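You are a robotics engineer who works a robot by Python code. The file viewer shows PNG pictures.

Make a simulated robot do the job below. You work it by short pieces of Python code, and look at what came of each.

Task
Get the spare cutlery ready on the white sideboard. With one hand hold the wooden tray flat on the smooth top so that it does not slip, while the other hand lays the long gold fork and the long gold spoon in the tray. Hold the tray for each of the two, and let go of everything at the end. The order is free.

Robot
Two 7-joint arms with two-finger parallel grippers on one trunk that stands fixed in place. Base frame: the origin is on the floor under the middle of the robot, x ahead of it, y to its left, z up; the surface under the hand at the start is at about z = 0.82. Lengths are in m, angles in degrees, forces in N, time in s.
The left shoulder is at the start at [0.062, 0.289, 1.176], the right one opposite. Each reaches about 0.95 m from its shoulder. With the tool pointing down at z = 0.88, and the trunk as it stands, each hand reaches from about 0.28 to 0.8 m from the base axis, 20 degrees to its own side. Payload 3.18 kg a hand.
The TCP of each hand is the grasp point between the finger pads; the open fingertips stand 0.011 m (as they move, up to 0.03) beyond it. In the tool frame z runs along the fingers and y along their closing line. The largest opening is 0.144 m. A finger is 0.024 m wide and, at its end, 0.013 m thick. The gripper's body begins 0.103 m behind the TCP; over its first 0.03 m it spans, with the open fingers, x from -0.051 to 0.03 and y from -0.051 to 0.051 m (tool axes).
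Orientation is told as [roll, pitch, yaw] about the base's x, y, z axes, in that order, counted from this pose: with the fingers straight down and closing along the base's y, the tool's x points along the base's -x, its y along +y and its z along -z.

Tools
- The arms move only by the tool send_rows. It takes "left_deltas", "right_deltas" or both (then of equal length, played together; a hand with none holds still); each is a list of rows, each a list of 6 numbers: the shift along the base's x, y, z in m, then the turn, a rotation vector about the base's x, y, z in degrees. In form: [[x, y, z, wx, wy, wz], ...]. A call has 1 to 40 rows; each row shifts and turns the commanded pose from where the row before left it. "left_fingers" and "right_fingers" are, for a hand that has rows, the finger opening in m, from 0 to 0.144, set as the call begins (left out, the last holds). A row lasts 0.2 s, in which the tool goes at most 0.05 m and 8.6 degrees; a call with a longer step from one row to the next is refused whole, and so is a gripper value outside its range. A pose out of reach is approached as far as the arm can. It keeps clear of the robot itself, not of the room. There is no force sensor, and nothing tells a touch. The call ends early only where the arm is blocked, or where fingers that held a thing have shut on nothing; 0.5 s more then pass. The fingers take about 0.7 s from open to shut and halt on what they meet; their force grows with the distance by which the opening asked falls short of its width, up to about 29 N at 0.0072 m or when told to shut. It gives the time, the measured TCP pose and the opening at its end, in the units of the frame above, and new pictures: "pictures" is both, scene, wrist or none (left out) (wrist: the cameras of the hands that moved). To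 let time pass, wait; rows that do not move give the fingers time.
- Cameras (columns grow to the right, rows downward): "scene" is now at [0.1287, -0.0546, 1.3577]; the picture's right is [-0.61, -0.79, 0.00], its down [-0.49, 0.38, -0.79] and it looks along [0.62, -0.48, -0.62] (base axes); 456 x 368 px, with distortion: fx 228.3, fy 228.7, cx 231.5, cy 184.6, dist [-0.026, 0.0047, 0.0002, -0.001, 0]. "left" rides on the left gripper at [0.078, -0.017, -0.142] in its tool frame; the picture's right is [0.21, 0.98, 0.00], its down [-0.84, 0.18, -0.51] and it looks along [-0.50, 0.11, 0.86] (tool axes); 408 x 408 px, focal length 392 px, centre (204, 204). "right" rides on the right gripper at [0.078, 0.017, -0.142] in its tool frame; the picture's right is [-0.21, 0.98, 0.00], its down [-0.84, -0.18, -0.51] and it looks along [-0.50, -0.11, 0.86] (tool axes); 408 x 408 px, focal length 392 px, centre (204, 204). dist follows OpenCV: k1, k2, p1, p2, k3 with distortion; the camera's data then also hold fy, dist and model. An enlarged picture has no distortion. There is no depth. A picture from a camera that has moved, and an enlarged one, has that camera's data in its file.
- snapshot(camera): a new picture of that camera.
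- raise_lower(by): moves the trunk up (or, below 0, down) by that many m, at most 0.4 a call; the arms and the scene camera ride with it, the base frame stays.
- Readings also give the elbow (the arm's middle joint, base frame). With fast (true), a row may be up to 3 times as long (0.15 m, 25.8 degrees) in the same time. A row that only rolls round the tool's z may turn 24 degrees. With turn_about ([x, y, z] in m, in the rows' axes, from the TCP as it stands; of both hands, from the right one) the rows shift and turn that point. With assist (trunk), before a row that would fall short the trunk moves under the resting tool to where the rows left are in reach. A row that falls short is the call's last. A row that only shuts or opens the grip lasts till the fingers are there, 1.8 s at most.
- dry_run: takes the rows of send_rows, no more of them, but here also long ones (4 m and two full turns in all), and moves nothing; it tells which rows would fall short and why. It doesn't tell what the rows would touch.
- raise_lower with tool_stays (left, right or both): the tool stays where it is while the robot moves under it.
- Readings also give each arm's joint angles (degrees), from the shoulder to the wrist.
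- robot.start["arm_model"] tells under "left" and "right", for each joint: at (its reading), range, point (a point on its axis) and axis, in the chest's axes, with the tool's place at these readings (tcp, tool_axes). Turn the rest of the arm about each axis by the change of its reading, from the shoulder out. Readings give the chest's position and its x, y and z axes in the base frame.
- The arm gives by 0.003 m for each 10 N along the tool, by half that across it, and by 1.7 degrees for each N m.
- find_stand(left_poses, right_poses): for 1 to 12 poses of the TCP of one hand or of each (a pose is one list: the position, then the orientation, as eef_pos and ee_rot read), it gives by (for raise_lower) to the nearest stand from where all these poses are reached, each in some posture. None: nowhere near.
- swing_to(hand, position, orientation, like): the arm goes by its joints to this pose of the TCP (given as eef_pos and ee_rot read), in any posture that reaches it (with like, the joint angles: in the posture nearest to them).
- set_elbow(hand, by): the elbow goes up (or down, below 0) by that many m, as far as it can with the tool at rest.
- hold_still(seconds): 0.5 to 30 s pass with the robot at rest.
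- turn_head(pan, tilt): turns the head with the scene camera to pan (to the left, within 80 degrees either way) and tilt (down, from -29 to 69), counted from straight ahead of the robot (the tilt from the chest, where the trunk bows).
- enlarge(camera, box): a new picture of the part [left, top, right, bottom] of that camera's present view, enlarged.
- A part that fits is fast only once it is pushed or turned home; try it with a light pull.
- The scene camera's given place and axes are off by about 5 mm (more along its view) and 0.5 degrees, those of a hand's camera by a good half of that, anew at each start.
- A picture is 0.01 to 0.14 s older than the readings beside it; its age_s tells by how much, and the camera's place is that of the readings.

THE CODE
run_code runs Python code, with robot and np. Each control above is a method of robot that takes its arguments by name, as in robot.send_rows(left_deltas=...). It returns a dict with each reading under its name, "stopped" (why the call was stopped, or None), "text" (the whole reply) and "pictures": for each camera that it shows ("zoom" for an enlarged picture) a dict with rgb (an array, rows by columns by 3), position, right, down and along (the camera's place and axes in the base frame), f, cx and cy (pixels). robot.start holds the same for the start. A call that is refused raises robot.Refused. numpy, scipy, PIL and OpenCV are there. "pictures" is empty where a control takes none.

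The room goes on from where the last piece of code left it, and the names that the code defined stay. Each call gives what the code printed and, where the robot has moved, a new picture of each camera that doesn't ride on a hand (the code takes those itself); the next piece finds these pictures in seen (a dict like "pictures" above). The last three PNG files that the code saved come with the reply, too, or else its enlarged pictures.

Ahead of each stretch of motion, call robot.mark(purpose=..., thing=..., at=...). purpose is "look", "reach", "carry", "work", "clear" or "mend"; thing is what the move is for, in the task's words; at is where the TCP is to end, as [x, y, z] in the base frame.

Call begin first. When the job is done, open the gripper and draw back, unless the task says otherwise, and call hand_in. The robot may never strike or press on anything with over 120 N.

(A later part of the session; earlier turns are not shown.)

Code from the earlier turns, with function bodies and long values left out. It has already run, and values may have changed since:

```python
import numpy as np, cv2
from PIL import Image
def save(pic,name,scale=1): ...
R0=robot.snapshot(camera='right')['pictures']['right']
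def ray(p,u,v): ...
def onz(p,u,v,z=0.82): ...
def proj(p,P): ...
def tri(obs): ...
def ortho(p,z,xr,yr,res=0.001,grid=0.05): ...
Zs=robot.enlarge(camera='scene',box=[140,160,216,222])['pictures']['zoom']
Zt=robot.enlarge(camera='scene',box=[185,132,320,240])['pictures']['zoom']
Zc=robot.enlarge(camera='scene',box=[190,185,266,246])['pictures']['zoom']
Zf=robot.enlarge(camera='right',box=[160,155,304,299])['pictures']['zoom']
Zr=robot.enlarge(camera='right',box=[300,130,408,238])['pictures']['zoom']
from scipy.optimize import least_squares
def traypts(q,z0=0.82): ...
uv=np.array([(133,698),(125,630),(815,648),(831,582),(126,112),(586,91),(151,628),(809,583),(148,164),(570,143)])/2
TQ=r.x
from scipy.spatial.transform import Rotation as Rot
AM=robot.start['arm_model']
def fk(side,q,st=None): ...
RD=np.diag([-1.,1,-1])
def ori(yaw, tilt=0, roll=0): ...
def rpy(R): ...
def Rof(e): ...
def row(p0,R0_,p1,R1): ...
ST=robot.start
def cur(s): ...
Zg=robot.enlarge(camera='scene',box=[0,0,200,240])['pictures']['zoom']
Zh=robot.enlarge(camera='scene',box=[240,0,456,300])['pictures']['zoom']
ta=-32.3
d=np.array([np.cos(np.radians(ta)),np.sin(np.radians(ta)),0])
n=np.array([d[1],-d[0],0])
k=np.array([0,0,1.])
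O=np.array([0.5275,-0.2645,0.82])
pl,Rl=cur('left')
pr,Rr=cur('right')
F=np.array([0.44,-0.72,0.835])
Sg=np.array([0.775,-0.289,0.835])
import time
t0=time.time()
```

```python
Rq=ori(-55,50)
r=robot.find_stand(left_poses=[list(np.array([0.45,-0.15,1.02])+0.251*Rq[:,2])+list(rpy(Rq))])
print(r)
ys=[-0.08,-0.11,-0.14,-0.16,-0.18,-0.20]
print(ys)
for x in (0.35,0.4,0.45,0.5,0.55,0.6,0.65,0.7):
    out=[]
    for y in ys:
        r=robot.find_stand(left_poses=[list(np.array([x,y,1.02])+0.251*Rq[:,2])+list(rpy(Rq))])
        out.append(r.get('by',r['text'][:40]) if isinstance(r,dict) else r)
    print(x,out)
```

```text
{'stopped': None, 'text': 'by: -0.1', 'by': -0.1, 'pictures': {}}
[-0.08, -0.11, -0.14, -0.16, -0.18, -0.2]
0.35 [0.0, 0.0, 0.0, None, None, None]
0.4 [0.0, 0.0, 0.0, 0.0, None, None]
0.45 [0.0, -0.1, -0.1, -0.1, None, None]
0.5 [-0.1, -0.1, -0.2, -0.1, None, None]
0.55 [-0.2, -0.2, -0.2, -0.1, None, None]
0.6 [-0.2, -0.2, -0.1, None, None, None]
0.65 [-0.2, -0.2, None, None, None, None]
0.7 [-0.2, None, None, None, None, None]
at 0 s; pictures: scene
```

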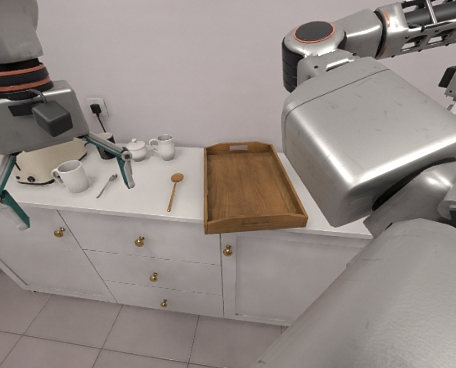

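```python
def ik(side,p,R,q0,fix=None,st=None,w=1e-4):
    lo=np.array(AM[side]['range'])[:,0]; hi=np.array(AM[side]['range'])[:,1]
    q0=np.clip(np.array(q0,float),lo+1e-3,hi-1e-3)
    def f(q):
        t,Rm,_=fk(side,q,st)
        e=[t-p,0.2*Rot.from_matrix(Rm@R.T).as_rotvec(),w*np.radians(q-q0)]
        if fix: e.append([0.1*np.radians(q[i]-v) for i,v in fix.items()])
        return np.concatenate(e)
    r=least_squares(f,q0,bounds=(lo,hi),max_nfev=60)
    return r.x,np.linalg.norm(r.fun[:6])
rng=np.random.default_rng(0)
def allik(side,p,R,N=15,st=None):
    rg=np.array(AM[side]['range']); out=[]
    for i in range(N):
        q,e=ik(side,p,R,AM[side]['at'] if i==0 else rng.uniform(rg[:,0],rg[:,1]),st=st)
        if e<1e-3 or i==0: print(i,np.round(q),round(e,4),'elbow',fk(side,q,st)[2][3].round(3),'wrist',fk(side,q,st)[2][5].round(3))
allik('left',np.array([0.45,-0.11,1.02])+0.251*Rq[:,2],Rq)
print(); allik('left',O+0.04*d+0.0055*n+0.036*k,ori(ta,55))
print('spoon R'); allik('right',Sg,ori(-36,20))
print('fork R'); allik('right',F,ori(-20,0))
```

```text
0 [  83.   -7. -104.   80. -152.   46. -133.] 0.0 elbow [0.413 0.214 1.107] wrist [ 0.45 -0.11  1.02]
1 [  86.   -8. -107.   80.   51.  -43.   74.] 0.0 elbow [0.414 0.21  1.121] wrist [ 0.45 -0.11  1.02]
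7 [  71.   -5.  -90.   80. -159.   55. -151.] 0.0 elbow [0.395 0.222 1.042] wrist [ 0.45 -0.11  1.02]
8 [  84.   -7. -105.   80. -152.   45. -132.] 0.0 elbow [0.413 0.212 1.113] wrist [ 0.45 -0.11  1.02]
9 [  84.   -7. -105.   80. -152.   45. -131.] 0.0 elbow [0.413 0.212 1.113] wrist [ 0.45 -0.11  1.02]
10 [ 56.  -8. -72.  80.  46. -66.  44.] 0.0 elbow [0.351 0.208 0.968] wrist [ 0.45 -0.11  1.02]

0 [  93.  -23. -119.   75. -164.   62.  -96.] 0.0023 elbow [0.386 0.12  1.157] wrist [ 0.387 -0.18   1.002]
3 [ 42. -21. -66.  74.  14. -77.  66.] 0.0 elbow [0.279 0.132 0.928] wrist [ 0.385 -0.181  1.   ]
4 [ 40. -22. -64.  74.  12. -77.  63.] 0.0 elbow [0.268 0.126 0.922] wrist [ 0.385 -0.181  1.   ]
5 [  91.  -22. -118.   74.   48.  -64.  117.] 0.0 elbow [0.386 0.123 1.147] wrist [ 0.385 -0.181  1.   ]
8 [  57.  -17.  -82.   74.  163.   78. -140.] 0.0 elbow [0.339 0.153 0.98 ] wrist [ 0.385 -0.181  1.   ]
9 [ 42. -21. -65.  74.  13. -77.  65.] 0.0 elbow [0.276 0.13  0.926] wrist [ 0.385 -0.181  1.   ]
spoon R
0 [ 66. -23.  44.  53.  95.  96. 171.] 0.0 elbow [ 0.377 -0.168  1.038] wrist [ 0.705 -0.239  1.071]
3 [  74.   19.  -67.   53.   78. -101.   98.] 0.0 elbow [ 0.4   -0.381  1.072] wrist [ 0.705 -0.238  1.071]
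5 [  66.   14.  -45.   53.   64. -109.   94.] 0.0 elbow [ 0.392 -0.356  1.034] wrist [ 0.705 -0.238  1.071]
6 [  64.   12.  -39.   53.   59. -111.   92.] 0.0 elbow [ 0.389 -0.345  1.023] wrist [ 0.705 -0.238  1.071]
7 [ 81.  21. -83.  53.  88. -94.  99.] 0.0 elbow [ 0.406 -0.39   1.104] wrist [ 0.705 -0.238  1.071]
9 [ 103.   13. -138.   53.  124.  -63.   91.] 0.0 elbow [ 0.42  -0.35   1.212] wrist [ 0.705 -0.238  1.071]
10 [  82.   21.  -87.   53. -144.   91. -136.] 0.0 elbow [ 0.407 -0.391  1.113] wrist [ 0.705 -0.239  1.071]
11 [  60.    3.  -18.   53.  145.  115. -172.] 0.0 elbow [ 0.382 -0.302  1.   ] wrist [ 0.705 -0.239  1.071]
14 [  99.   16. -128.   53. -101.   69. -124.] 0.0 elbow [ 0.419 -0.365  1.196] wrist [ 0.705 -0.239  1.071]
fork R
0 [ 70.  11.  79.  79.  72. 124.  71.] 0.0 elbow [ 0.387 -0.389  1.044] wrist [ 0.44  -0.72   1.086]
1 [ 22.  49.  22.  79. 151. 155. 109.] 0.0 elbow [ 0.163 -0.57   0.965] wrist [ 0.44  -0.72   1.086]
2 [ 83.  10.  93.  79.  67. 105.  77.] 0.0 elbow [ 0.408 -0.385  1.111] wrist [ 0.44  -0.72   1.086]
3 [ 124.   84. -140.   79.  122.  -85.   38.] 0.0 elbow [ 0.126 -0.649  1.187] wrist [ 0.44  -0.72   1.086]
4 [-54. 147. -37.  79.  11.  49. 123.] 0.0 elbow [ 0.322 -0.504  1.317] wrist [ 0.44  -0.72   1.086]
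5 [ 63.  13.  71.  79.  75. 135.  68.] 0.0 elbow [ 0.367 -0.4    1.008] wrist [ 0.44  -0.72   1.086]
6 [ -48.  140.  -30.   79. -164.  -46.  -19.] 0.0 elbow [ 0.289 -0.535  1.324] wrist [ 0.44  -0.72   1.086]
7 [  88.   86.  -99.   79. -115.   91.  166.] 0.0 elbow [ 0.12  -0.65   1.166] wrist [ 0.44  -0.72   1.086]
8 [ 121.   84. -137.   79. -108.   86.  168.] 0.0 elbow [ 0.125 -0.65   1.184] wrist [ 0.44  -0.72   1.086]
9 [130.  37. 147.  79.  -0.  47. 131.] 0.0 elbow [ 0.302 -0.522  1.323] wrist [ 0.44  -0.72   1.086]
11 [  16.   60.   11.   79.  105. -135.   55.] 0.0 elbow [ 0.132 -0.607  1.009] wrist [ 0.44  -0.72   1.086]
12 [  54.   17.   61.   79.   23. -151.    9.] 0.0 elbow [ 0.334 -0.421  0.971] wrist [ 0.44  -0.72   1.086]
13 [ 84.  86. -94.  79. 119. -91.  40.] 0.0 elbow [ 0.119 -0.65   1.164] wrist [ 0.44  -0.72   1.086]
14 [ 64.  13.  73.  79.  75. 133.  68.] 0.0 elbow [ 0.371 -0.398  1.014] wrist [ 0.44  -0.72   1.086]
at 0 s; pictures: none, as the robot has not moved
```

```python
import re
def short(t):
    if 'every row' in t: return 'ok'
    m=re.search(r'row (\d+): ([^;]*); short by ([\d.]+) m and ([\d.]+)',t)
    return (m.group(1)+':'+m.group(2).replace("the arm would meet the robot's ",'')[:9]+' '+m.group(3)) if m else t
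def lean(R,a): return Rot.from_rotvec(-d*np.radians(a)).as_matrix()@R
for s in (0.03,0.04,0.05):
  for ln in (0,3,6):
    out=[]
    for tilt in (42,46,50,54,58):
        G=O+s*d+0.0055*n+0.036*k; Rg=lean(ori(ta,tilt),ln)
        out.append(short(robot.dry_run(left_deltas=[row(pl,Rl,G+0.04*k-0.02*d,Rg),list(0.02*d-0.04*k)+[0,0,0]])['text']))
    print(s,ln,out,(G-0.251*Rg[:,2]))
```

```text
0.03 0 ['2:body 0.021', '2:body 0.011', '1:body 0.003', '1:body 0.022', '1:body 0.039'] [ 0.37   -0.1714  0.989 ]
0.03 3 ['2:body 0.011', 'ok', '2:body 0.021', '1:body 0.017', '1:body 0.035'] [ 0.3737 -0.1656  0.9888]
0.03 6 ['ok', 'ok', 'ok', '1:body 0.012', '1:body 0.031'] [ 0.3774 -0.1597  0.9883]
0.04 0 ['2:body 0.034', '2:body 0.022', '1:body 0.01', '1:body 0.021', '1:body 0.039'] [ 0.3784 -0.1768  0.989 ]
0.04 3 ['2:body 0.015', '2:body 0.008', '2:body 0.015', '1:body 0.016', '1:body 0.035'] [ 0.3822 -0.1709  0.9888]
0.04 6 ['2:body 0.011', 'ok', 'ok', '1:body 0.011', '1:body 0.031'] [ 0.3859 -0.165   0.9883]
0.05 0 ['1:body 0.009', '2:body 0.035', '1:body 0.003', '1:body 0.022', '1:body 0.042'] [ 0.3869 -0.1821  0.989 ]
0.05 3 ['2:body 0.031', '2:body 0.02', '2:body 0.014', '1:body 0.015', '1:body 0.041'] [ 0.3906 -0.1762  0.9888]
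0.05 6 ['2:body 0.013', '2:body 0.006', 'ok', '1:body 0.009', '1:body 0.03'] [ 0.3943 -0.1704  0.9883]
at 0 s; pictures: scene
```

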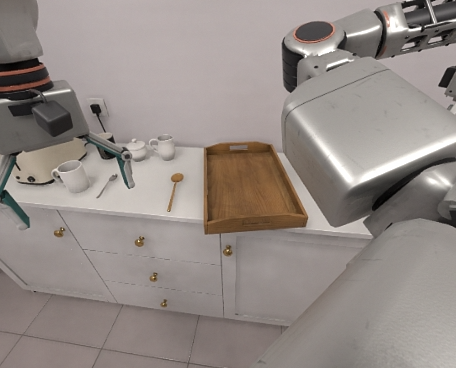

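```python
Sg=np.array([0.76,-0.278,0.85]); F=np.array([0.448,-0.7228,0.852]); P1=O+0.2*d+0.2*n+0.045*k;P2=O+0.22*d+0.13*n+0.045*k
for name,p,R in [('fork',F,ori(-20)),('place',P1,ori(ta)),('spoon15',Sg,ori(-36,15)),('spoon25',Sg,ori(-36,25)),('spoon10f',Sg,ori(144,-10)),('spoon15f',Sg,ori(144,-15)),('spoon25f',Sg,ori(144,-25))]:
    for j3 in (110,125,135,145):
        q,e=ik('right',p,R,[110,0,j3,60,20,60,100 if not name.endswith('f') else 0],fix={2:j3})
        print(name,np.round(q),round(e,4),fk('right',q)[2][3].round(3),fk('right',q)[2][5].round(3))
```

```text
fork [100.  14. 110.  78.  54.  84.  88.] 0.0 [ 0.407 -0.405  1.209] [ 0.448 -0.723  1.103]
fork [113.  20. 125.  78.  39.  66. 100.] 0.0 [ 0.38  -0.44   1.275] [ 0.448 -0.723  1.103]
fork [122.  27. 135.  78.  24.  56. 113.] 0.0 [ 0.349 -0.474  1.308] [ 0.448 -0.723  1.103]
fork [130.  35. 145.  78.   2.  50. 129.] 0.0 [ 0.308 -0.513  1.328] [ 0.448 -0.723  1.103]
place [100.  -9. 110.  77.  54.  87. 122.] 0.0 [ 0.425 -0.26   1.207] [ 0.59  -0.54   1.116]
place [109.  -4. 125.  77.  44.  74. 131.] 0.0 [ 0.418 -0.287  1.258] [ 0.59  -0.54   1.116]
place [115.   0. 135.  77.  35.  66. 138.] 0.0 [ 0.409 -0.314  1.288] [ 0.59  -0.54   1.116]
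place [120.   6. 145.  77.  23.  59. 148.] 0.0 [ 0.396 -0.346  1.313] [ 0.59  -0.54   1.116]
spoon15 [ 94. -23. 110.  45.  52.  78. 172.] 0.0196 [ 0.408 -0.174  1.168] [ 0.727 -0.261  1.097]
spoon15 [100. -23. 125.  52.  46.  68. 172.] 0.0198 [ 0.407 -0.171  1.2  ] [ 0.713 -0.266  1.096]
spoon15 [104. -23. 133.  57.  44.  60. 172.] 0.0211 [ 0.404 -0.168  1.221] [ 0.7   -0.267  1.094]
spoon15 [108. -23. 139.  62.  44.  53. 172.] 0.0243 [ 0.4   -0.166  1.239] [ 0.687 -0.266  1.093]
spoon25 [ 94. -23. 112.  46.  53.  71. 172.] 0.0468 [ 0.408 -0.174  1.169] [ 0.724 -0.263  1.092]
spoon25 [103. -23. 132.  58.  47.  55. 172.] 0.0405 [ 0.404 -0.169  1.216] [ 0.699 -0.27   1.087]
spoon25 [109. -23. 142.  65.  47.  43. 172.] 0.0349 [ 0.399 -0.165  1.244] [ 0.677 -0.267  1.083]
spoon25 [112. -23. 147.  71.  48.  36. 172.] 0.0325 [ 0.394 -0.163  1.26 ] [ 0.661 -0.261  1.079]
spoon10f [ 94. -23. 110.  44.  49.  80.  -5.] 0.0026 [ 0.408 -0.174  1.168] [ 0.729 -0.253  1.097]
spoon10f [ 99. -22. 125.  46.  39.  72.  -1.] 0.0 [ 0.41  -0.179  1.193] [ 0.725 -0.252  1.097]
spoon10f [102. -19. 135.  46.  30.  69.   3.] 0.0 [ 0.412 -0.19   1.207] [ 0.725 -0.252  1.097]
spoon10f [104. -16. 145.  46.  20.  65.   8.] 0.0 [ 0.414 -0.204  1.22 ] [ 0.725 -0.252  1.097]
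spoon15f [ 94. -23. 111.  43.  47.  77.  -1.] 0.0147 [ 0.408 -0.174  1.167] [ 0.73  -0.245  1.094]
spoon15f [100. -23. 127.  48.  38.  67.   2.] 0.008 [ 0.407 -0.17   1.197] [ 0.719 -0.244  1.094]
spoon15f [104. -23. 135.  53.  33.  60.   5.] 0.001 [ 0.404 -0.167  1.217] [ 0.709 -0.24   1.093]
spoon15f [107. -20. 145.  54.  23.  56.  10.] 0.0 [ 0.406 -0.181  1.233] [ 0.707 -0.24   1.093]
spoon25f [ 93. -23. 113.  39.  40.  71.   8.] 0.0382 [ 0.408 -0.174  1.162] [ 0.733 -0.223  1.085]
spoon25f [101. -23. 133.  49.  30.  58.  11.] 0.0289 [ 0.406 -0.168  1.201] [ 0.716 -0.229  1.085]
spoon25f [106. -23. 143.  57.  25.  48.  15.] 0.0174 [ 0.401 -0.165  1.23 ] [ 0.698 -0.228  1.082]
spoon25f [108. -23. 147.  60.  22.  43.  17.] 0.0114 [ 0.398 -0.163  1.241] [ 0.689 -0.225  1.081]
at 0 s; pictures: none, as the robot has not moved
```

```python
def rows_of(p,R,wps):
    out=[]
    for p1,R1 in wps: out.append(row(p,R,p1,R1)); p,R=np.array(p1),R1
    return out
def dry(Lw,Rw):
    a=rows_of(*cur('left'),Lw); b=rows_of(*cur('right'),Rw); N=max(len(a),len(b))
    a+=[[0]*6]*(N-len(a)); b+=[[0]*6]*(N-len(b))
    return robot.dry_run(left_deltas=a,right_deltas=b)['text']
G=O+0.036*d+0.0055*n+0.046*k; Rg=lean(ori(ta,48),6)
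Lw=[(G+0.04*k-0.02*d,Rg),(G,Rg)]
se=np.array([0.6789,-0.2207,0.82]); sd=np.array([0.8054-0.6789,-0.3108+0.2207,0]); sd/=np.linalg.norm(sd); sa=np.degrees(np.arctan2(sd[1],sd[0])); print(sa)
P1=O+0.25*d+0.21*n+0.042*k
for s in (0.08,0.095,0.11):
  for tilt in (0,4,8,12):
    Rs=ori(sa+180,-tilt); Sg=se+s*sd-0.031*Rs[:,2]
    P2=O+0.25*d+0.13*n+0.042*k
    Rw=[(F+0.26*k,ori(-20)),(F,ori(-20)),(F+0.1*k,ori(-20)),(P1+0.08*k,ori(ta)),(P1,ori(ta)),(P1+0.08*k,ori(ta)),(np.array([0.73,-0.43,0.95]),ori(55)),(Sg+0.09*k,Rs),(Sg,Rs),(Sg+0.09*k,Rs),(P2+0.08*k,Rs),(P2,Rs)]
    t=dry(Lw,Rw); W=Sg-0.251*Rs[:,2]
    print(s,tilt,W,np.linalg.norm(W-[0.0618,-0.2897,1.1763]).round(3),t[:260])
```

```text
-35.46048292616558
0.08 0 [ 0.7441 -0.2671  1.102 ] 0.687 right hand would fall short: row 8, 9, 10, 11, 12 (row 8: the arm would meet the robot's body; short by 0.047 m and 25.0 degrees; another posture of the arm reaches the last pose; with assist the robot looks for a place from which the rows are in reach)
0.08 4 [ 0.728  -0.2557  1.1013] 0.671 right hand would fall short: row 8, 9, 10, 11, 12 (row 8: the arm would meet the other arm; short by 0.083 m and 45.0 degrees; another posture of the arm reaches the last pose; with assist the robot looks for a place from which the rows are in reach)
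0.08 8 [ 0.7121 -0.2443  1.0993] 0.656 right hand would fall short: row 8, 9, 10, 11, 12 (row 8: the arm would meet the other arm; short by 0.105 m and 57.0 degrees; another posture of the arm reaches the last pose; with assist the robot looks for a place from which the rows are in reach)
0.08 12 [ 0.6963 -0.2331  1.0958] 0.642 right hand would fall short: row 8, 9, 10, 11, 12 (row 8: the arm would meet the other arm; short by 0.115 m and 62.0 degrees; another posture of the arm reaches the last pose; with assist the robot looks for a place from which the rows are in reach)
0.095 0 [ 0.7563 -0.2758  1.102 ] 0.699 right hand would fall short: row 11, 12 (row 11: the arm would meet the other arm; short by 0.197 m and 0.0 degrees; another posture of the arm reaches the last pose; with assist the robot looks for a place from which the rows are in reach)
0.095 4 [ 0.7403 -0.2644  1.1013] 0.683 right hand would fall short: row 8, 9, 10, 11, 12 (row 8: the arm would meet the other arm; short by 0.054 m and 30.0 degrees; another posture of the arm reaches the last pose; with assist the robot looks for a place from which the rows are in reach)
0.095 8 [ 0.7243 -0.253   1.0993] 0.668 right hand would fall short: row 8, 9, 10, 11, 12 (row 8: the arm would meet the other arm; short by 0.086 m and 49.0 degrees; another posture of the arm reaches the last pose; with assist the robot looks for a place from which the rows are in reach)
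0.095 12 [ 0.7085 -0.2418  1.0958] 0.653 right hand would fall short: row 8, 9, 10, 11, 12 (row 8: the arm would meet the other arm; short by 0.101 m and 57.0 degrees; another posture of the arm reaches the last pose; with assist the robot looks for a place from which the rows are in reach)
0.11 0 [ 0.7685 -0.2845  1.102 ] 0.711 right hand would fall short: row 8, 9, 10 (row 8: the arm is stretched; short by 0.009 m and 5.0 degrees; another posture of the arm reaches the last pose; with assist the robot looks for a place from which the rows are in reach)
0.11 4 [ 0.7525 -0.2731  1.1013] 0.695 right hand would fall short: row 9, 10, 11, 12 (row 9: the arm would meet the robot's body; short by 0.065 m and 0.0 degrees; another posture of the arm reaches the last pose; with assist the robot looks for a place from which the rows are in reach)
0.11 8 [ 0.7365 -0.2617  1.0993] 0.68 right hand would fall short: row 8, 9, 10, 11, 12 (row 8: the arm would meet the other arm; short by 0.059 m and 35.0 degrees; another posture of the arm reaches the last pose; with assist the robot looks for a place from which the rows are in reach)
0.11 12 [ 0.7207 -0.2505  1.0958] 0.665 right hand would fall short: row 8, 9, 10, 11, 12 (row 8: the arm would meet the other arm; short by 0.084 m and 49.0 degrees; another posture of the arm reaches the last pose; with assist the robot looks for a place from which the rows are in reach)
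at 0 s; pictures: scene
```

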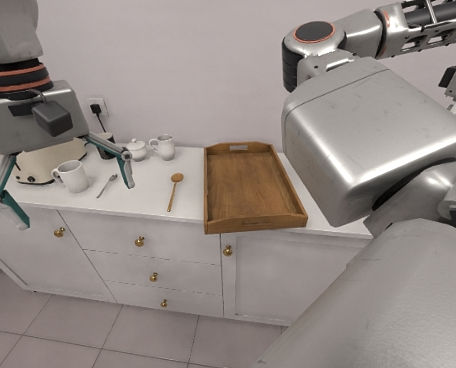

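```python
from scipy.spatial.transform import Slerp
from math import comb
def bez(P,N=400):
    P=np.array(P,float); m=len(P)-1; t=np.linspace(0,1,N)[:,None]
    return sum(comb(m,i)*(1-t)**(m-i)*t**i*P[i] for i in range(m+1))
def path(P,Ra,Rb,N,r0=0,r1=1):
    C=bez(P); L=np.r_[0,np.cumsum(np.linalg.norm(np.diff(C,axis=0),axis=1))]
    t=np.arange(1,N+1)/N; u=0.25*t+0.75*(3*t*t-2*t**3)
    sl=Slerp([0,1],Rot.from_matrix([Ra,Rb]))
    return [(np.array([np.interp(x*L[-1],L,C[:,j]) for j in range(3)]),sl(np.clip((x-r0)/(r1-r0),0,1)).as_matrix()) for x in u]
CMD={s:cur(s) for s in ('left','right')}
def pack(Lw,Rw):
    a=rows_of(*CMD['left'],Lw) if Lw else []; b=rows_of(*CMD['right'],Rw) if Rw else []; N=max(len(a),len(b)); kw={}
    if a: kw['left_deltas']=[[float(x) for x in r] for r in a+[[0]*6]*(N-len(a))]
    if b: kw['right_deltas']=[[float(x) for x in r] for r in b+[[0]*6]*(N-len(b))]
    return kw
def dry(Lw=None,Rw=None): return robot.dry_run(**pack(Lw,Rw))['text']
def go(Lw=None,Rw=None,**kw):
    global ST
    ST=robot.send_rows(**pack(Lw,Rw),**kw)
    if Lw: CMD['left']=Lw[-1]
    if Rw: CMD['right']=Rw[-1]
    print(ST['stopped']); print(ST['text']); 
    for s in CMD: print(s,'cmd',CMD[s][0],rpy(CMD[s][1]),'err mm',((cur(s)[0]-CMD[s][0])*1000).round(1))
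    return ST
fa=-20.3
Fpre=F+0.085*k
Rw1=path([pr,pr+[0.10,0.04,0.05],[0.47,-0.70,1.20],Fpre+[0.005,0,0.12],Fpre],Rr,ori(fa),14,0,0.7)
for p,R in Rw1: print(p)
for ln in (5,7):
 for tilt in (46,48,50):
  Rg=lean(ori(ta,tilt),ln); Gpre=G+0.05*k-0.012*d
  Lw1=path([pl,[0.51,-0.22,1.05],Gpre],Rl,Rg,14,0,0.85)
  print(ln,tilt,dry(Lw1+path([Gpre,G],Rg,Rg,4)+[(G+m*n,Rg) for m in (0.004,0.008,0.012,0.016,0.02)],Rw1+path([Fpre,F],ori(fa),ori(fa),5))[:170])
```

```text
[ 0.2078 -0.6922  1.1218]
[ 0.2265 -0.6872  1.1298]
[ 0.2526 -0.683   1.1392]
[ 0.2851 -0.681   1.1478]
[ 0.3227 -0.6821  1.153 ]
[ 0.3631 -0.6869  1.1509]
[ 0.4015 -0.6951  1.1361]
[ 0.4295 -0.7047  1.1064]
[ 0.4439 -0.7125  1.0692]
[ 0.4492 -0.7176  1.032 ]
[ 0.4502 -0.7207  0.9984]
[ 0.4495 -0.7222  0.9704]
[ 0.4485 -0.7227  0.9494]
[ 0.448  -0.7228  0.937 ]
5 46 left hand would fall short: row 21, 22, 23 (row 21: the arm would meet the robot's body; short by 0.004 m and 0.0 degrees; no clear posture reaches the last pose from her
5 48 left hand would fall short: row 21, 22, 23 (row 21: the arm would meet the robot's body; short by 0.004 m and 0.0 degrees; no clear posture reaches the last pose from her
5 50 left hand would fall short: row 21, 22, 23 (row 21: the arm would meet the robot's body; short by 0.004 m and 0.0 degrees; no clear posture reaches the last pose from her
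7 46 left hand would fall short: row 23 (row 23: the arm would meet the robot's body; short by 0.004 m and 0.0 degrees; no clear posture reaches the last pose from here; it do
7 48 left hand would fall short: row 23 (row 23: the arm would meet the robot's body; short by 0.004 m and 0.0 degrees; no clear posture reaches the last pose from here; it do
7 50 left hand would fall short: row 23 (row 23: the arm would meet the robot's body; short by 0.004 m and 0.0 degrees; no clear posture reaches the last pose from here; it do
at 0 s; pictures: scene
```

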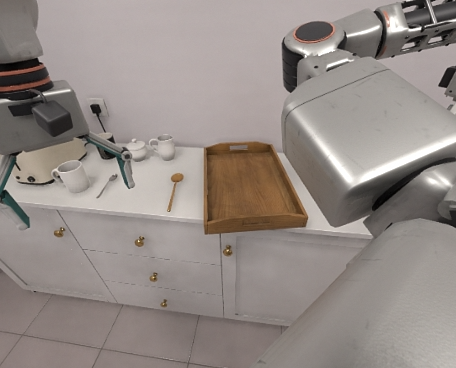

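```python
Rg=lean(ori(ta,48),6); Gpre=G+0.05*k-0.012*d
Lw1=path([pl,[0.51,-0.22,1.05],Gpre],Rl,Rg,14,0,0.85)
Rw1=path([pr,pr+[0.10,0.04,0.04],[0.47,-0.70,1.18],Fpre+[0.005,0,0.12],Fpre],Rr,ori(fa),14,0,0.7)
t=dry(Lw1,Rw1); print(t)
if 'every row' in t:
    robot.mark(purpose='reach',thing='wooden tray (left hand) and long gold fork (right hand)',at=[float(x) for x in Gpre])
    r=go(Lw1,Rw1,left_fingers=0.045,right_fingers=0.04,pictures='wrist')
    L1=r['pictures']['left'];R1=r['pictures']['right'];save(L1,'a.png',2);save(R1,'b.png',2); ST1=ST
```

```text
every row is in reach
None
time_s: 3.5
left_eef_pos: [0.5453, -0.2833, 0.9177]
left_ee_rot: [-9.0, -47.8, -25.6]
left_grip_width: 0.0447
left_joint angles: [92.8, -16.0, -104.4, 80.9, -156.0, 67.6, -110.5]
left_elbow: [0.4026, 0.1589, 1.1642]
right_eef_pos: [0.4474, -0.7222, 0.9377]
right_ee_rot: [0.2, 0.3, -20.0]
right_grip_width: 0.0402
right_joint angles: [78.6, 13.5, 71.8, 78.5, 56.6, 137.8, 60.9]
right_elbow: [0.4018, -0.4025, 1.0957]
left joints allow a turn about the tool's z of: [0.0, -290.0]
right joints allow a turn about the tool's z of: [120.0, -310.0]
trunk travel left (down, up): [-0.257, 0.113]
chest position: [0.0418, -0.0011, 1.1771]
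chest axes: [[0.9984, 0.0, -0.0564], [0.0, 1.0, 0.0], [0.0564, 0.0, 0.9984]]
head pan, tilt: [-37.9, 38.1]
left cmd [ 0.5448 -0.282   0.916 ] [ -8.9268 -47.6526 -25.6781] err mm [ 0.5 -1.3  1.7]
right cmd [ 0.448  -0.7228  0.937 ] [  0.    0.  -20.3] err mm [-0.6  0.6  0.7]
at 4 s; pictures: scene, a.png, b.png
```

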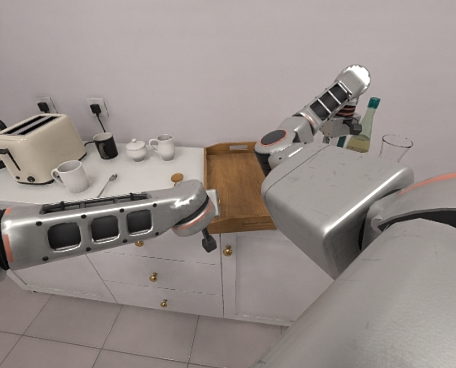

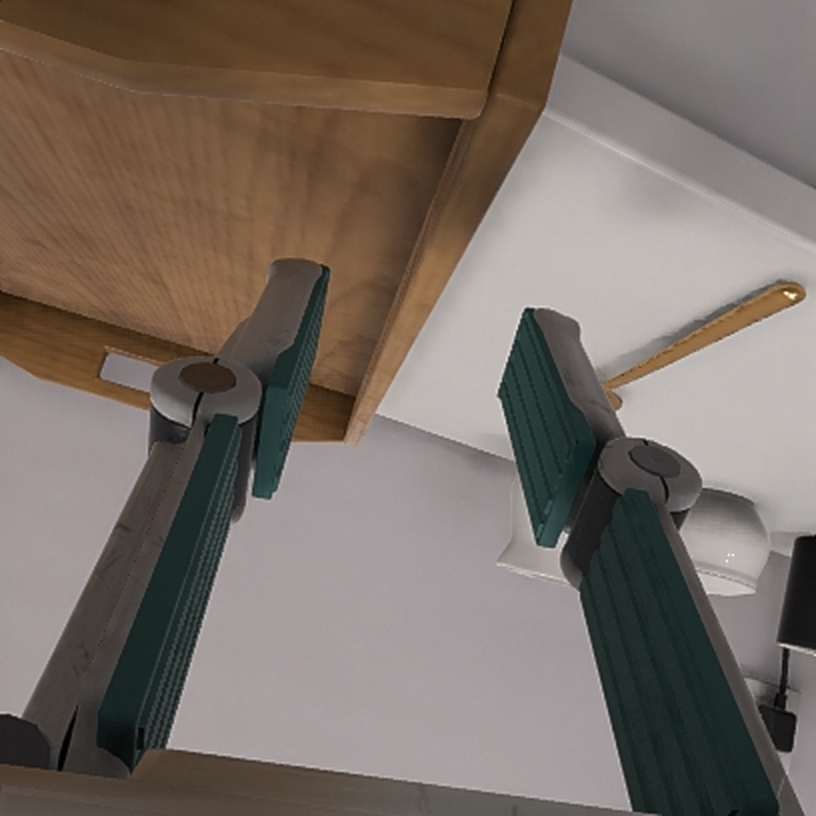

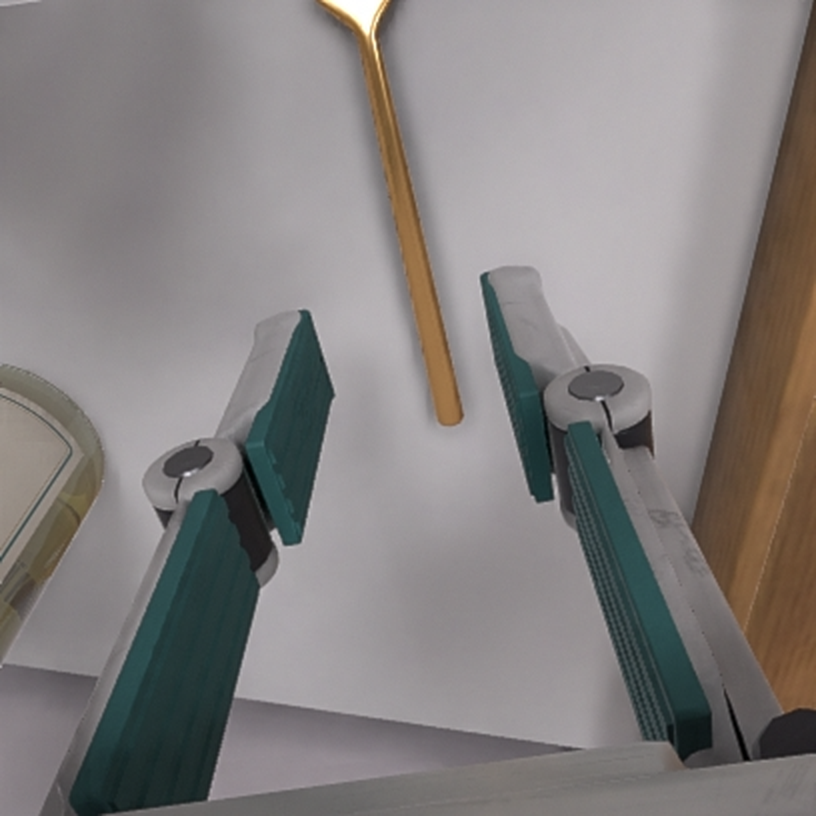

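```python
def onplane(p,u,v,P0,N):
    o,dd=ray(p,u,v); return o+dd*((P0-o)@N)/(dd@N)
def tool(side,pic,u,v,axis,val,st):
    p=np.array(st[side+'_eef_pos']);R=Rof(st[side+'_ee_rot'])
    return R.T@(onplane(pic,u,v,p+val*R[:,axis],R[:,axis])-p)
print('R',[tool('right',R1,u/2,v/2,0,x,ST1) for u,v,x in [(305,311,.012),(335,396,-.012),(481,275,.012),(301,541,.012),(536,501,.012)]])
print('L',[tool('left',L1,u/2,v/2,0,x,ST1) for u,v,x in [(528,308,.012),(498,393,-.012),(330,267,.012),(537,544,.012),(271,497,.012)]])
print('fork end',tri([(Zf,313/2,778/2),(R1,452/2,425/2)]),'neck',tri([(Zf,405/2,345/2),(R1,370/2,38/2)]))
for z in (0.823,0.826,0.83): print(z,onz(R1,452/2,425/2,z),onz(R1,370/2,38/2,z),onz(R1,408/2,220/2,z))
print('tray corner',tri([(L1,544/2,108/2),(Zc,163/2,478/2)]),tri([(L1,486/2,92/2),(Zc,210/2,476/2)]))
print('tray far',tri([(L1,357/2,445/2),(Zt,126/2,112/2)]))
for nme,u,v in [('outer',544,108),('outer',470,240),('outer',357,445),('inner',486,92),('inner',412,283),('inner',345,443)]:
    P=onz(L1,u/2,v/2,0.8635); print(nme,P,(P-O)@d,(P-O)@n)
print('spoon end',tri([(L1,800/2,291/2),(Zs,345/2,614/2)]),'neck',tri([(L1,607/2,385/2),(Zs,430/2,268/2)]))
La=robot.enlarge(camera='left',box=[288,115,408,235])['pictures']['zoom'];save(La,'a.png',2)
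Lb=robot.enlarge(camera='left',box=[190,0,310,120])['pictures']['zoom'];save(Lb,'b.png',2)
Ra=robot.enlarge(camera='right',box=[120,90,280,250])['pictures']['zoom'];save(Ra,'c.png',2)
```

```text
R [array([ 0.012, -0.022,  0.025]), array([-0.012 , -0.0213,  0.0266]), array([0.012 , 0.0189, 0.0256]), array([ 0.012 , -0.0127, -0.0579]), array([ 0.012 ,  0.0196, -0.0576])]
L [array([0.012, 0.027, 0.031]), array([-0.012 ,  0.0262,  0.031 ]), array([ 0.012 , -0.0209,  0.0317]), array([ 0.012 ,  0.0162, -0.0575]), array([ 0.012 , -0.0213, -0.0571])]
fork end (array([ 0.5216, -0.7495,  0.8251]), [0.00044494569184384445, 0.000444945691843902]) neck (array([ 0.3933, -0.7023,  0.8272]), [0.0005053968237001184, 0.0005053968237005065])
0.823 [ 0.5226 -0.7496  0.823 ] [ 0.3935 -0.7022  0.823 ] [ 0.4459 -0.7217  0.823 ]
0.826 [ 0.5209 -0.7488  0.826 ] [ 0.3933 -0.7019  0.826 ] [ 0.4452 -0.7212  0.826 ]
0.83 [ 0.5187 -0.7477  0.83  ] [ 0.3931 -0.7016  0.83  ] [ 0.4442 -0.7205  0.83  ]
tray corner (array([ 0.5338, -0.2656,  0.8575]), [0.0011524801808872494, 0.001152480180887401]) (array([ 0.5267, -0.2751,  0.8584]), [0.0006607477431495311, 0.0006607477431495958])
tray far (array([ 0.9112, -0.5064,  0.8644]), [0.0008293623295172661, 0.0008293623295172905])
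outer [ 0.5258 -0.261   0.8635] -0.003283003942378733 -0.002085197138434177
outer [ 0.5797 -0.2953  0.8635] 0.06055968343166626 -0.0018356290973642936
outer [ 0.9167 -0.5087  0.8635] 0.4594445038758241 -0.0015924769865221526
inner [ 0.5206 -0.2711  0.8635] -0.002345669690337221 0.00927301872444341
inner [ 0.6104 -0.3264  0.8635] 0.10316989540736816 0.008057468512207858
inner [ 0.9178 -0.5201  0.8635] 0.4664650343167021 0.007487253082772668
spoon end (array([ 0.6755, -0.2182,  0.8275]), [0.0016630940271682804, 0.0016630940271683452]) neck (array([ 0.8018, -0.3069,  0.8284]), [0.0026085926936963892, 0.0026085926936966304])
at 4 s; pictures: a.png, b.png, c.png
```

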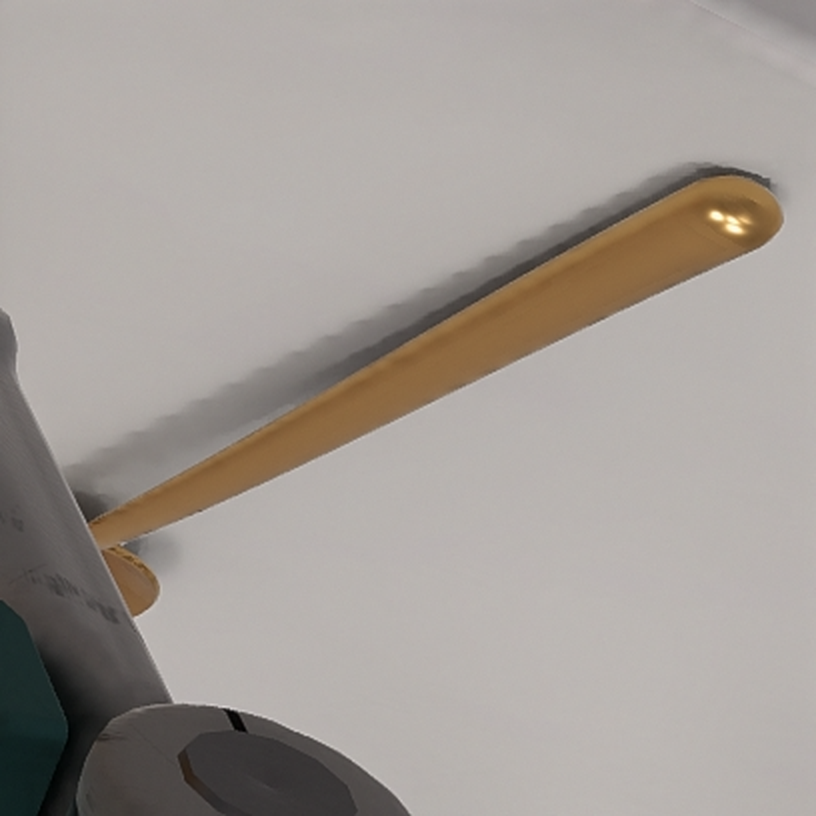

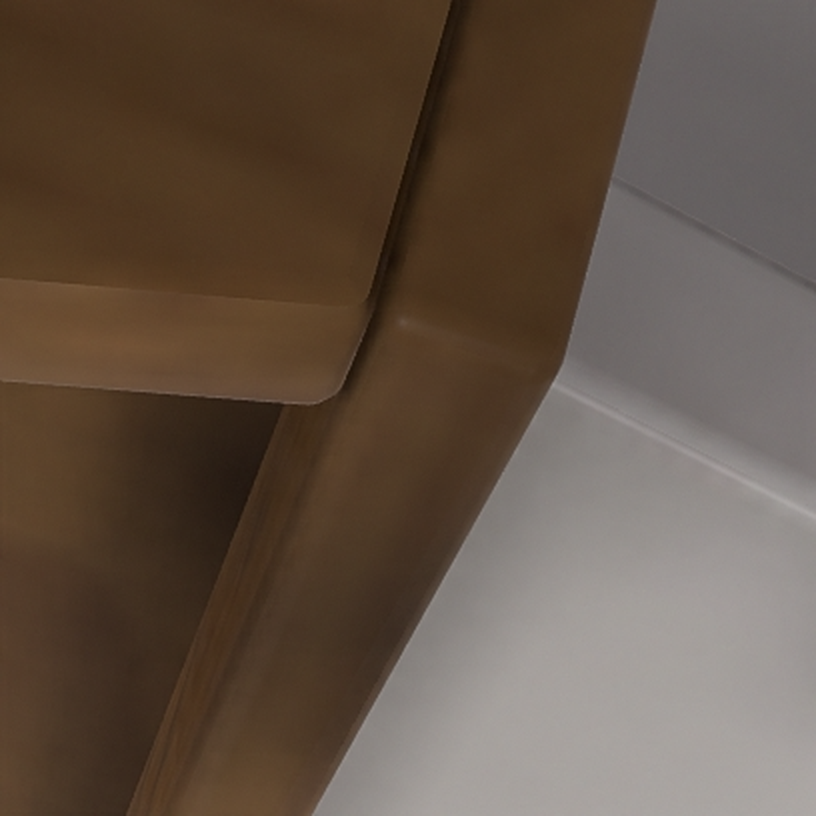

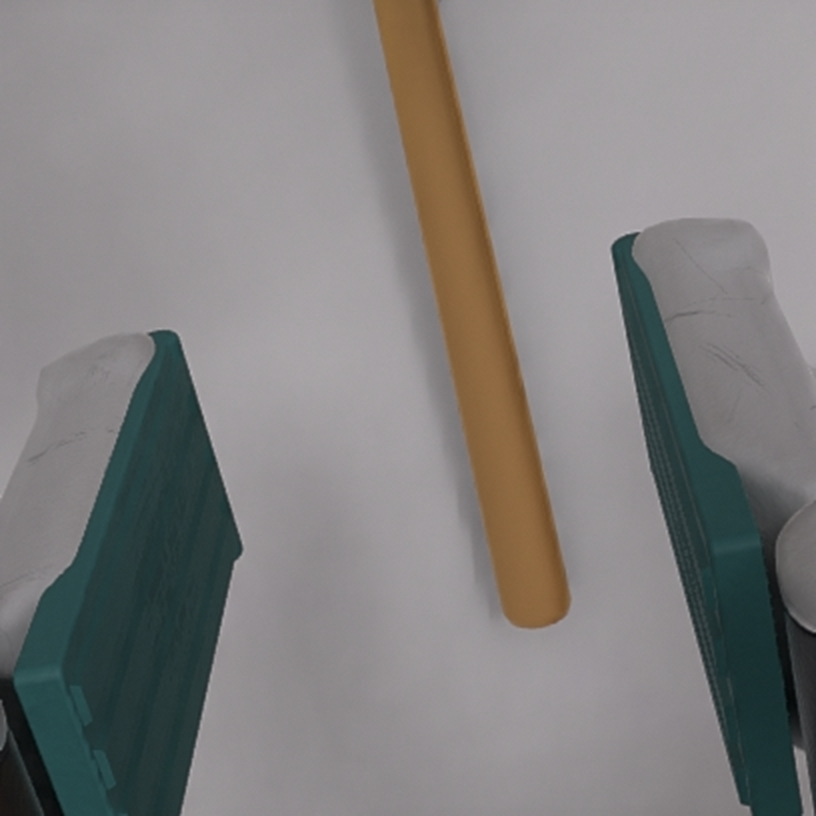

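```python
G=O+0.041*d+0.0047*n+0.044*k
F=np.array([0.4457,-0.7200,0.8500])
Lw=path([Gpre,G],Rg,Rg,6); Rw=path([Fpre,F],ori(fa),ori(fa),6)
t=dry(Lw+[(G-0.002*k,Rg)],Rw); print(t)
if 'every row' in t:
    robot.mark(purpose='reach',thing='wooden tray (left hand) and long gold fork (right hand)',at=[float(x) for x in G])
    r=go(Lw,Rw,pictures='wrist')
    L2=r['pictures']['left'];R2=r['pictures']['right'];save(L2,'a.png',2);save(R2,'b.png',2); ST2=ST
```

```text
every row is in reach
None
time_s: 5.3
left_eef_pos: [0.5608, -0.2896, 0.8639]
left_ee_rot: [-9.1, -47.8, -25.6]
left_grip_width: 0.0447
left_joint angles: [86.9, -18.1, -107.7, 73.4, -158.2, 62.0, -109.3]
left_elbow: [0.3962, 0.1474, 1.1293]
right_eef_pos: [0.4447, -0.7182, 0.8499]
right_ee_rot: [0.2, 0.3, -20.0]
right_grip_width: 0.0402
right_joint angles: [66.4, 12.7, 72.4, 78.4, 71.6, 134.0, 67.7]
right_elbow: [0.3786, -0.3989, 1.0258]
left joints allow a turn about the tool's z of: [0.0, -290.0]
right joints allow a turn about the tool's z of: [110.0, -300.0]
trunk travel left (down, up): [-0.257, 0.113]
chest position: [0.0418, -0.0011, 1.1771]
chest axes: [[0.9984, 0.0, -0.0564], [0.0, 1.0, 0.0], [0.0564, 0.0, 0.9984]]
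head pan, tilt: [-37.9, 38.1]
left cmd [ 0.5596 -0.2904  0.864 ] [ -8.9268 -47.6526 -25.6781] err mm [ 1.2  0.8 -0.1]
right cmd [ 0.4457 -0.72    0.85  ] [  0.    0.  -20.3] err mm [-1.   1.8 -0.1]
at 5 s; pictures: scene, a.png, b.png
```

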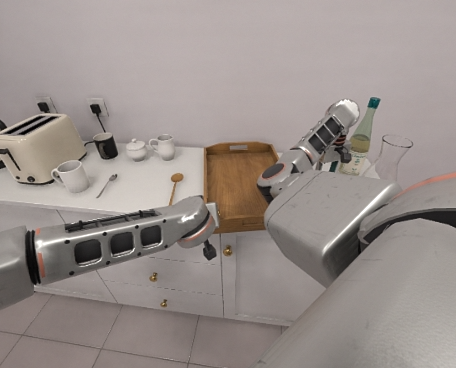

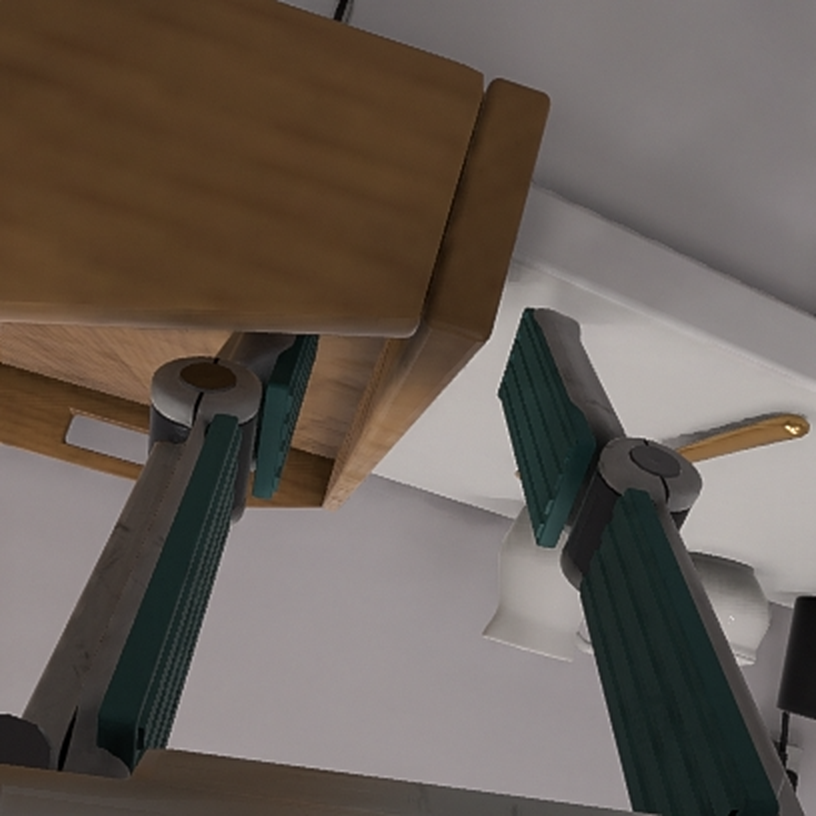

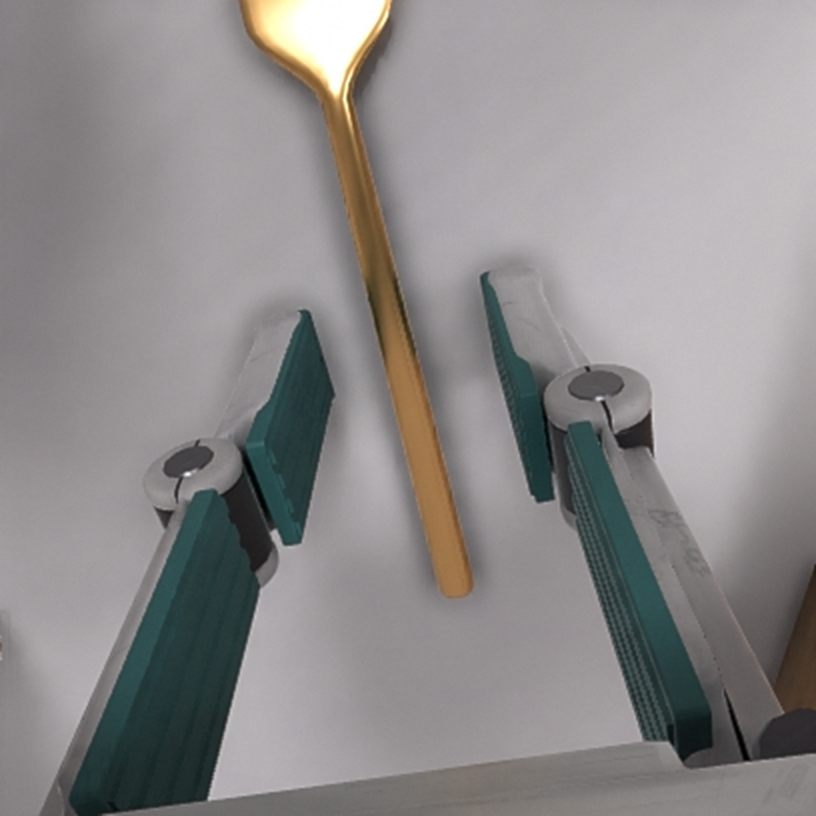

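```python
pL=np.array(ST['left_eef_pos']);RL=Rof(ST['left_ee_rot']); pR=np.array(ST['right_eef_pos']);RR=Rof(ST['right_ee_rot'])
a,e=tri([(L1,544/2,107/2),(L2,490/2,337/2)]); print(a,e,RL.T@(a-pL))
b,e=tri([(L1,492/2,93/2),(L2,426/2,320/2)]); print(b,e,RL.T@(b-pL))
c=(a+b)/2+0.048*d-0.008*k; print('wall centre in tool',RL.T@(c-pL),'(fingers centre seen at y=+0.003)')
print('bottom',onplane(L2,549/2,95/2,a,d))
for o in ([(R1,452/2,425/2),(R2,458/2,597/2)],[(R1,370/2,38/2),(R2,337/2,100/2)]):
    a,e=tri(o); print(a,e,RR.T@(a-pR))
Ra=robot.enlarge(camera='right',box=[120,110,280,250])['pictures']['zoom'];save(Ra,'c.png',2)
```

```text
[ 0.527  -0.2613  0.8625] [0.00018318222446074523, 0.00018318222446061456] [ 0.0298  0.0059 -0.032 ]
[ 0.5223 -0.2705  0.8625] [0.00019086230471969374, 0.000190862304719535] [ 0.0299 -0.0043 -0.0306]
wall centre in tool [0.0037 0.0017 0.0097] (fingers centre seen at y=+0.003)
bottom [ 0.5269 -0.2615  0.8187]
[ 0.5209 -0.7484  0.8263] [0.0003216207937698083, 0.0003216207937695799] [-0.0821 -0.0024  0.0232]
[ 0.3935 -0.7019  0.8251] [0.00022297830198046394, 0.00022297830198039] [ 0.0535 -0.0023  0.0251]
at 5 s; pictures: c.png
```

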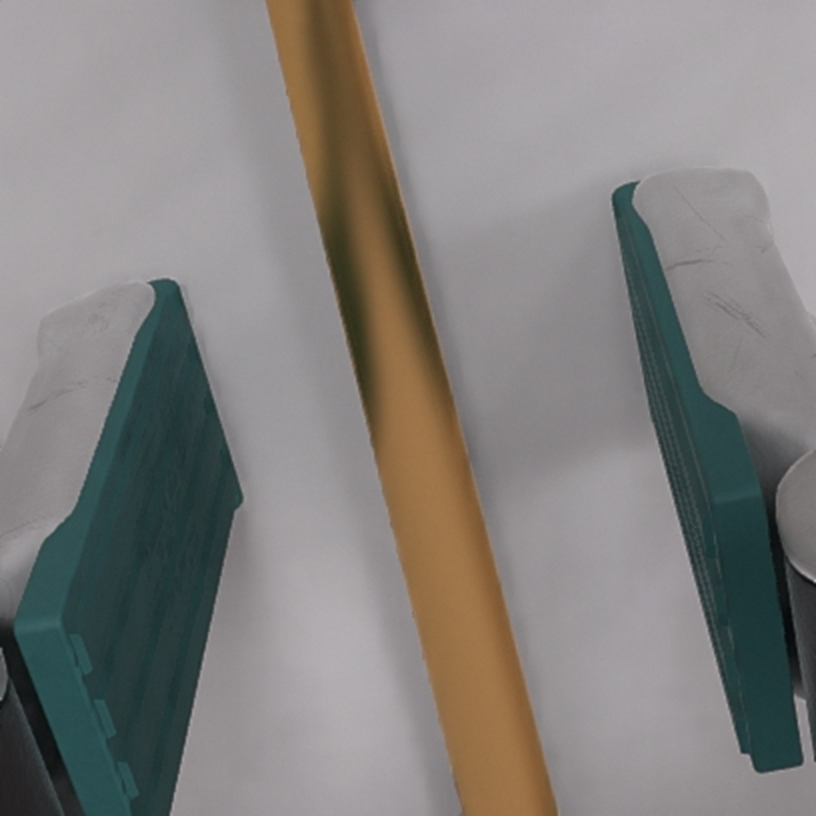

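```python
G=G+0.001*n; F=F+np.array([-0.0002,-0.0006,-0.0015])
robot.mark(purpose='reach',thing='wooden tray (left hand) and long gold fork (right hand)',at=[float(x) for x in G])
r=go([(G,Rg)]*4,[(F,ori(fa))]*4,left_fingers=0.0,right_fingers=0.0,pictures='wrist')
L3=r['pictures']['left'];R3=r['pictures']['right'];save(L3,'a.png',2);save(R3,'b.png',2); ST3=ST
```

```text
None
time_s: 6.2
left_eef_pos: [0.5599, -0.2911, 0.863]
left_ee_rot: [-7.3, -48.0, -27.1]
left_grip_width: 0.0132
left_joint angles: [87.3, -18.9, -108.3, 73.0, -158.1, 62.6, -109.9]
left_elbow: [0.3906, 0.1423, 1.1319]
right_eef_pos: [0.446, -0.7197, 0.8495]
right_ee_rot: [0.2, 0.3, -20.0]
right_grip_width: 0.0099
right_joint angles: [66.3, 12.9, 72.4, 78.1, 72.0, 133.9, 67.9]
right_elbow: [0.3748, -0.3978, 1.0242]
left joints allow a turn about the tool's z of: [0.0, -290.0]
right joints allow a turn about the tool's z of: [110.0, -300.0]
trunk travel left (down, up): [-0.257, 0.113]
chest position: [0.042, -0.001, 1.1771]
chest axes: [[0.9984, 0.0, -0.0566], [0.0, 1.0, -0.0001], [0.0566, 0.0001, 0.9984]]
head pan, tilt: [-37.9, 38.1]
left cmd [ 0.5591 -0.2912  0.864 ] [ -8.9268 -47.6526 -25.6781] err mm [ 0.8  0.1 -1. ]
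right cmd [ 0.4455 -0.7206  0.8485] [  0.    0.  -20.3] err mm [0.5 0.9 1. ]
at 6 s; pictures: scene, a.png, b.png
```

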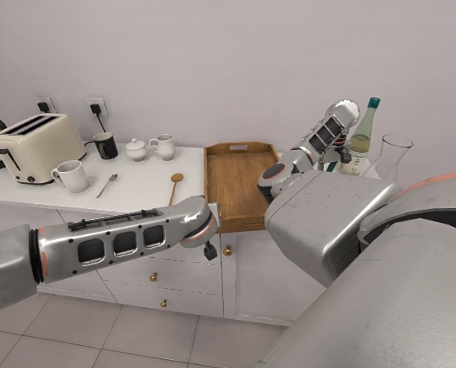

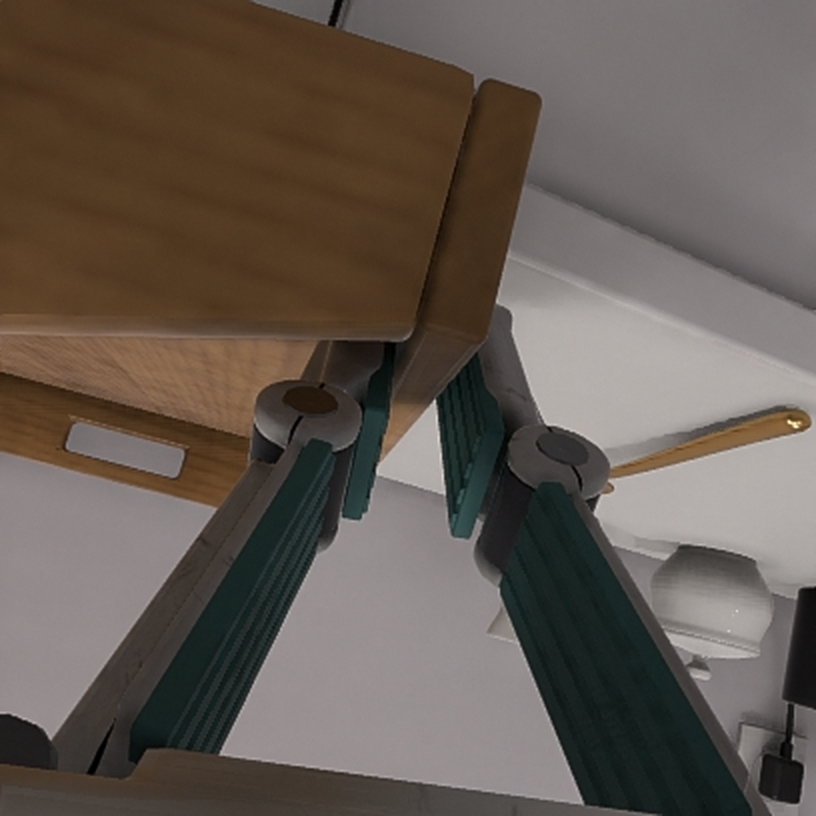

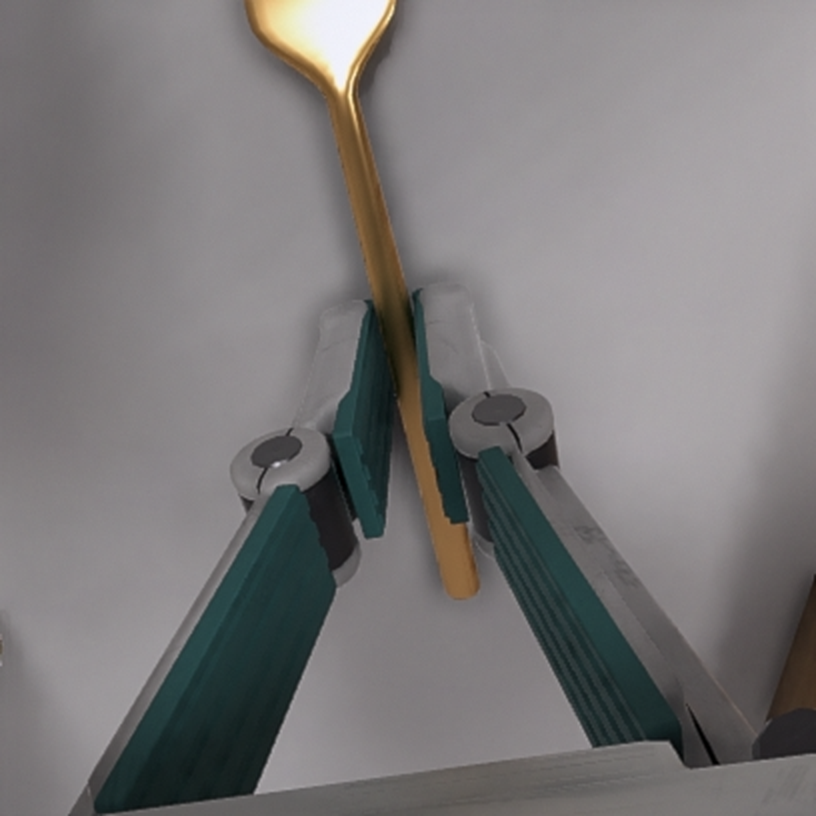

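```python
def traycheck(name='a.png'):
    Z=robot.enlarge(camera='scene',box=[185,132,320,240])['pictures']['zoom']
    im=cv2.resize(np.asarray(Z['rgb']).astype(np.uint8),None,fx=2,fy=2,interpolation=cv2.INTER_CUBIC)
    P=traypts(TQ); off=uv-proj(Zt,P)
    for q in (proj(Z,P)+off)*2: cv2.circle(im,(int(round(q[0])),int(round(q[1]))),2,(255,0,0),-1)
    Image.fromarray(im).save(name); return Z
traycheck()
for pic,u,v in [(L2,70,411),(L3,72,420),(L2,0,385),(L3,0,373)]: print(onplane(pic,u/2,v/2,O+0.445*d,d))
```

```text
[ 0.7994 -0.6672  0.8471]
[ 0.7997 -0.6667  0.8489]
[ 0.7726 -0.7095  0.8429]
[ 0.7698 -0.7141  0.83  ]
at 6 s; pictures: a.png
```

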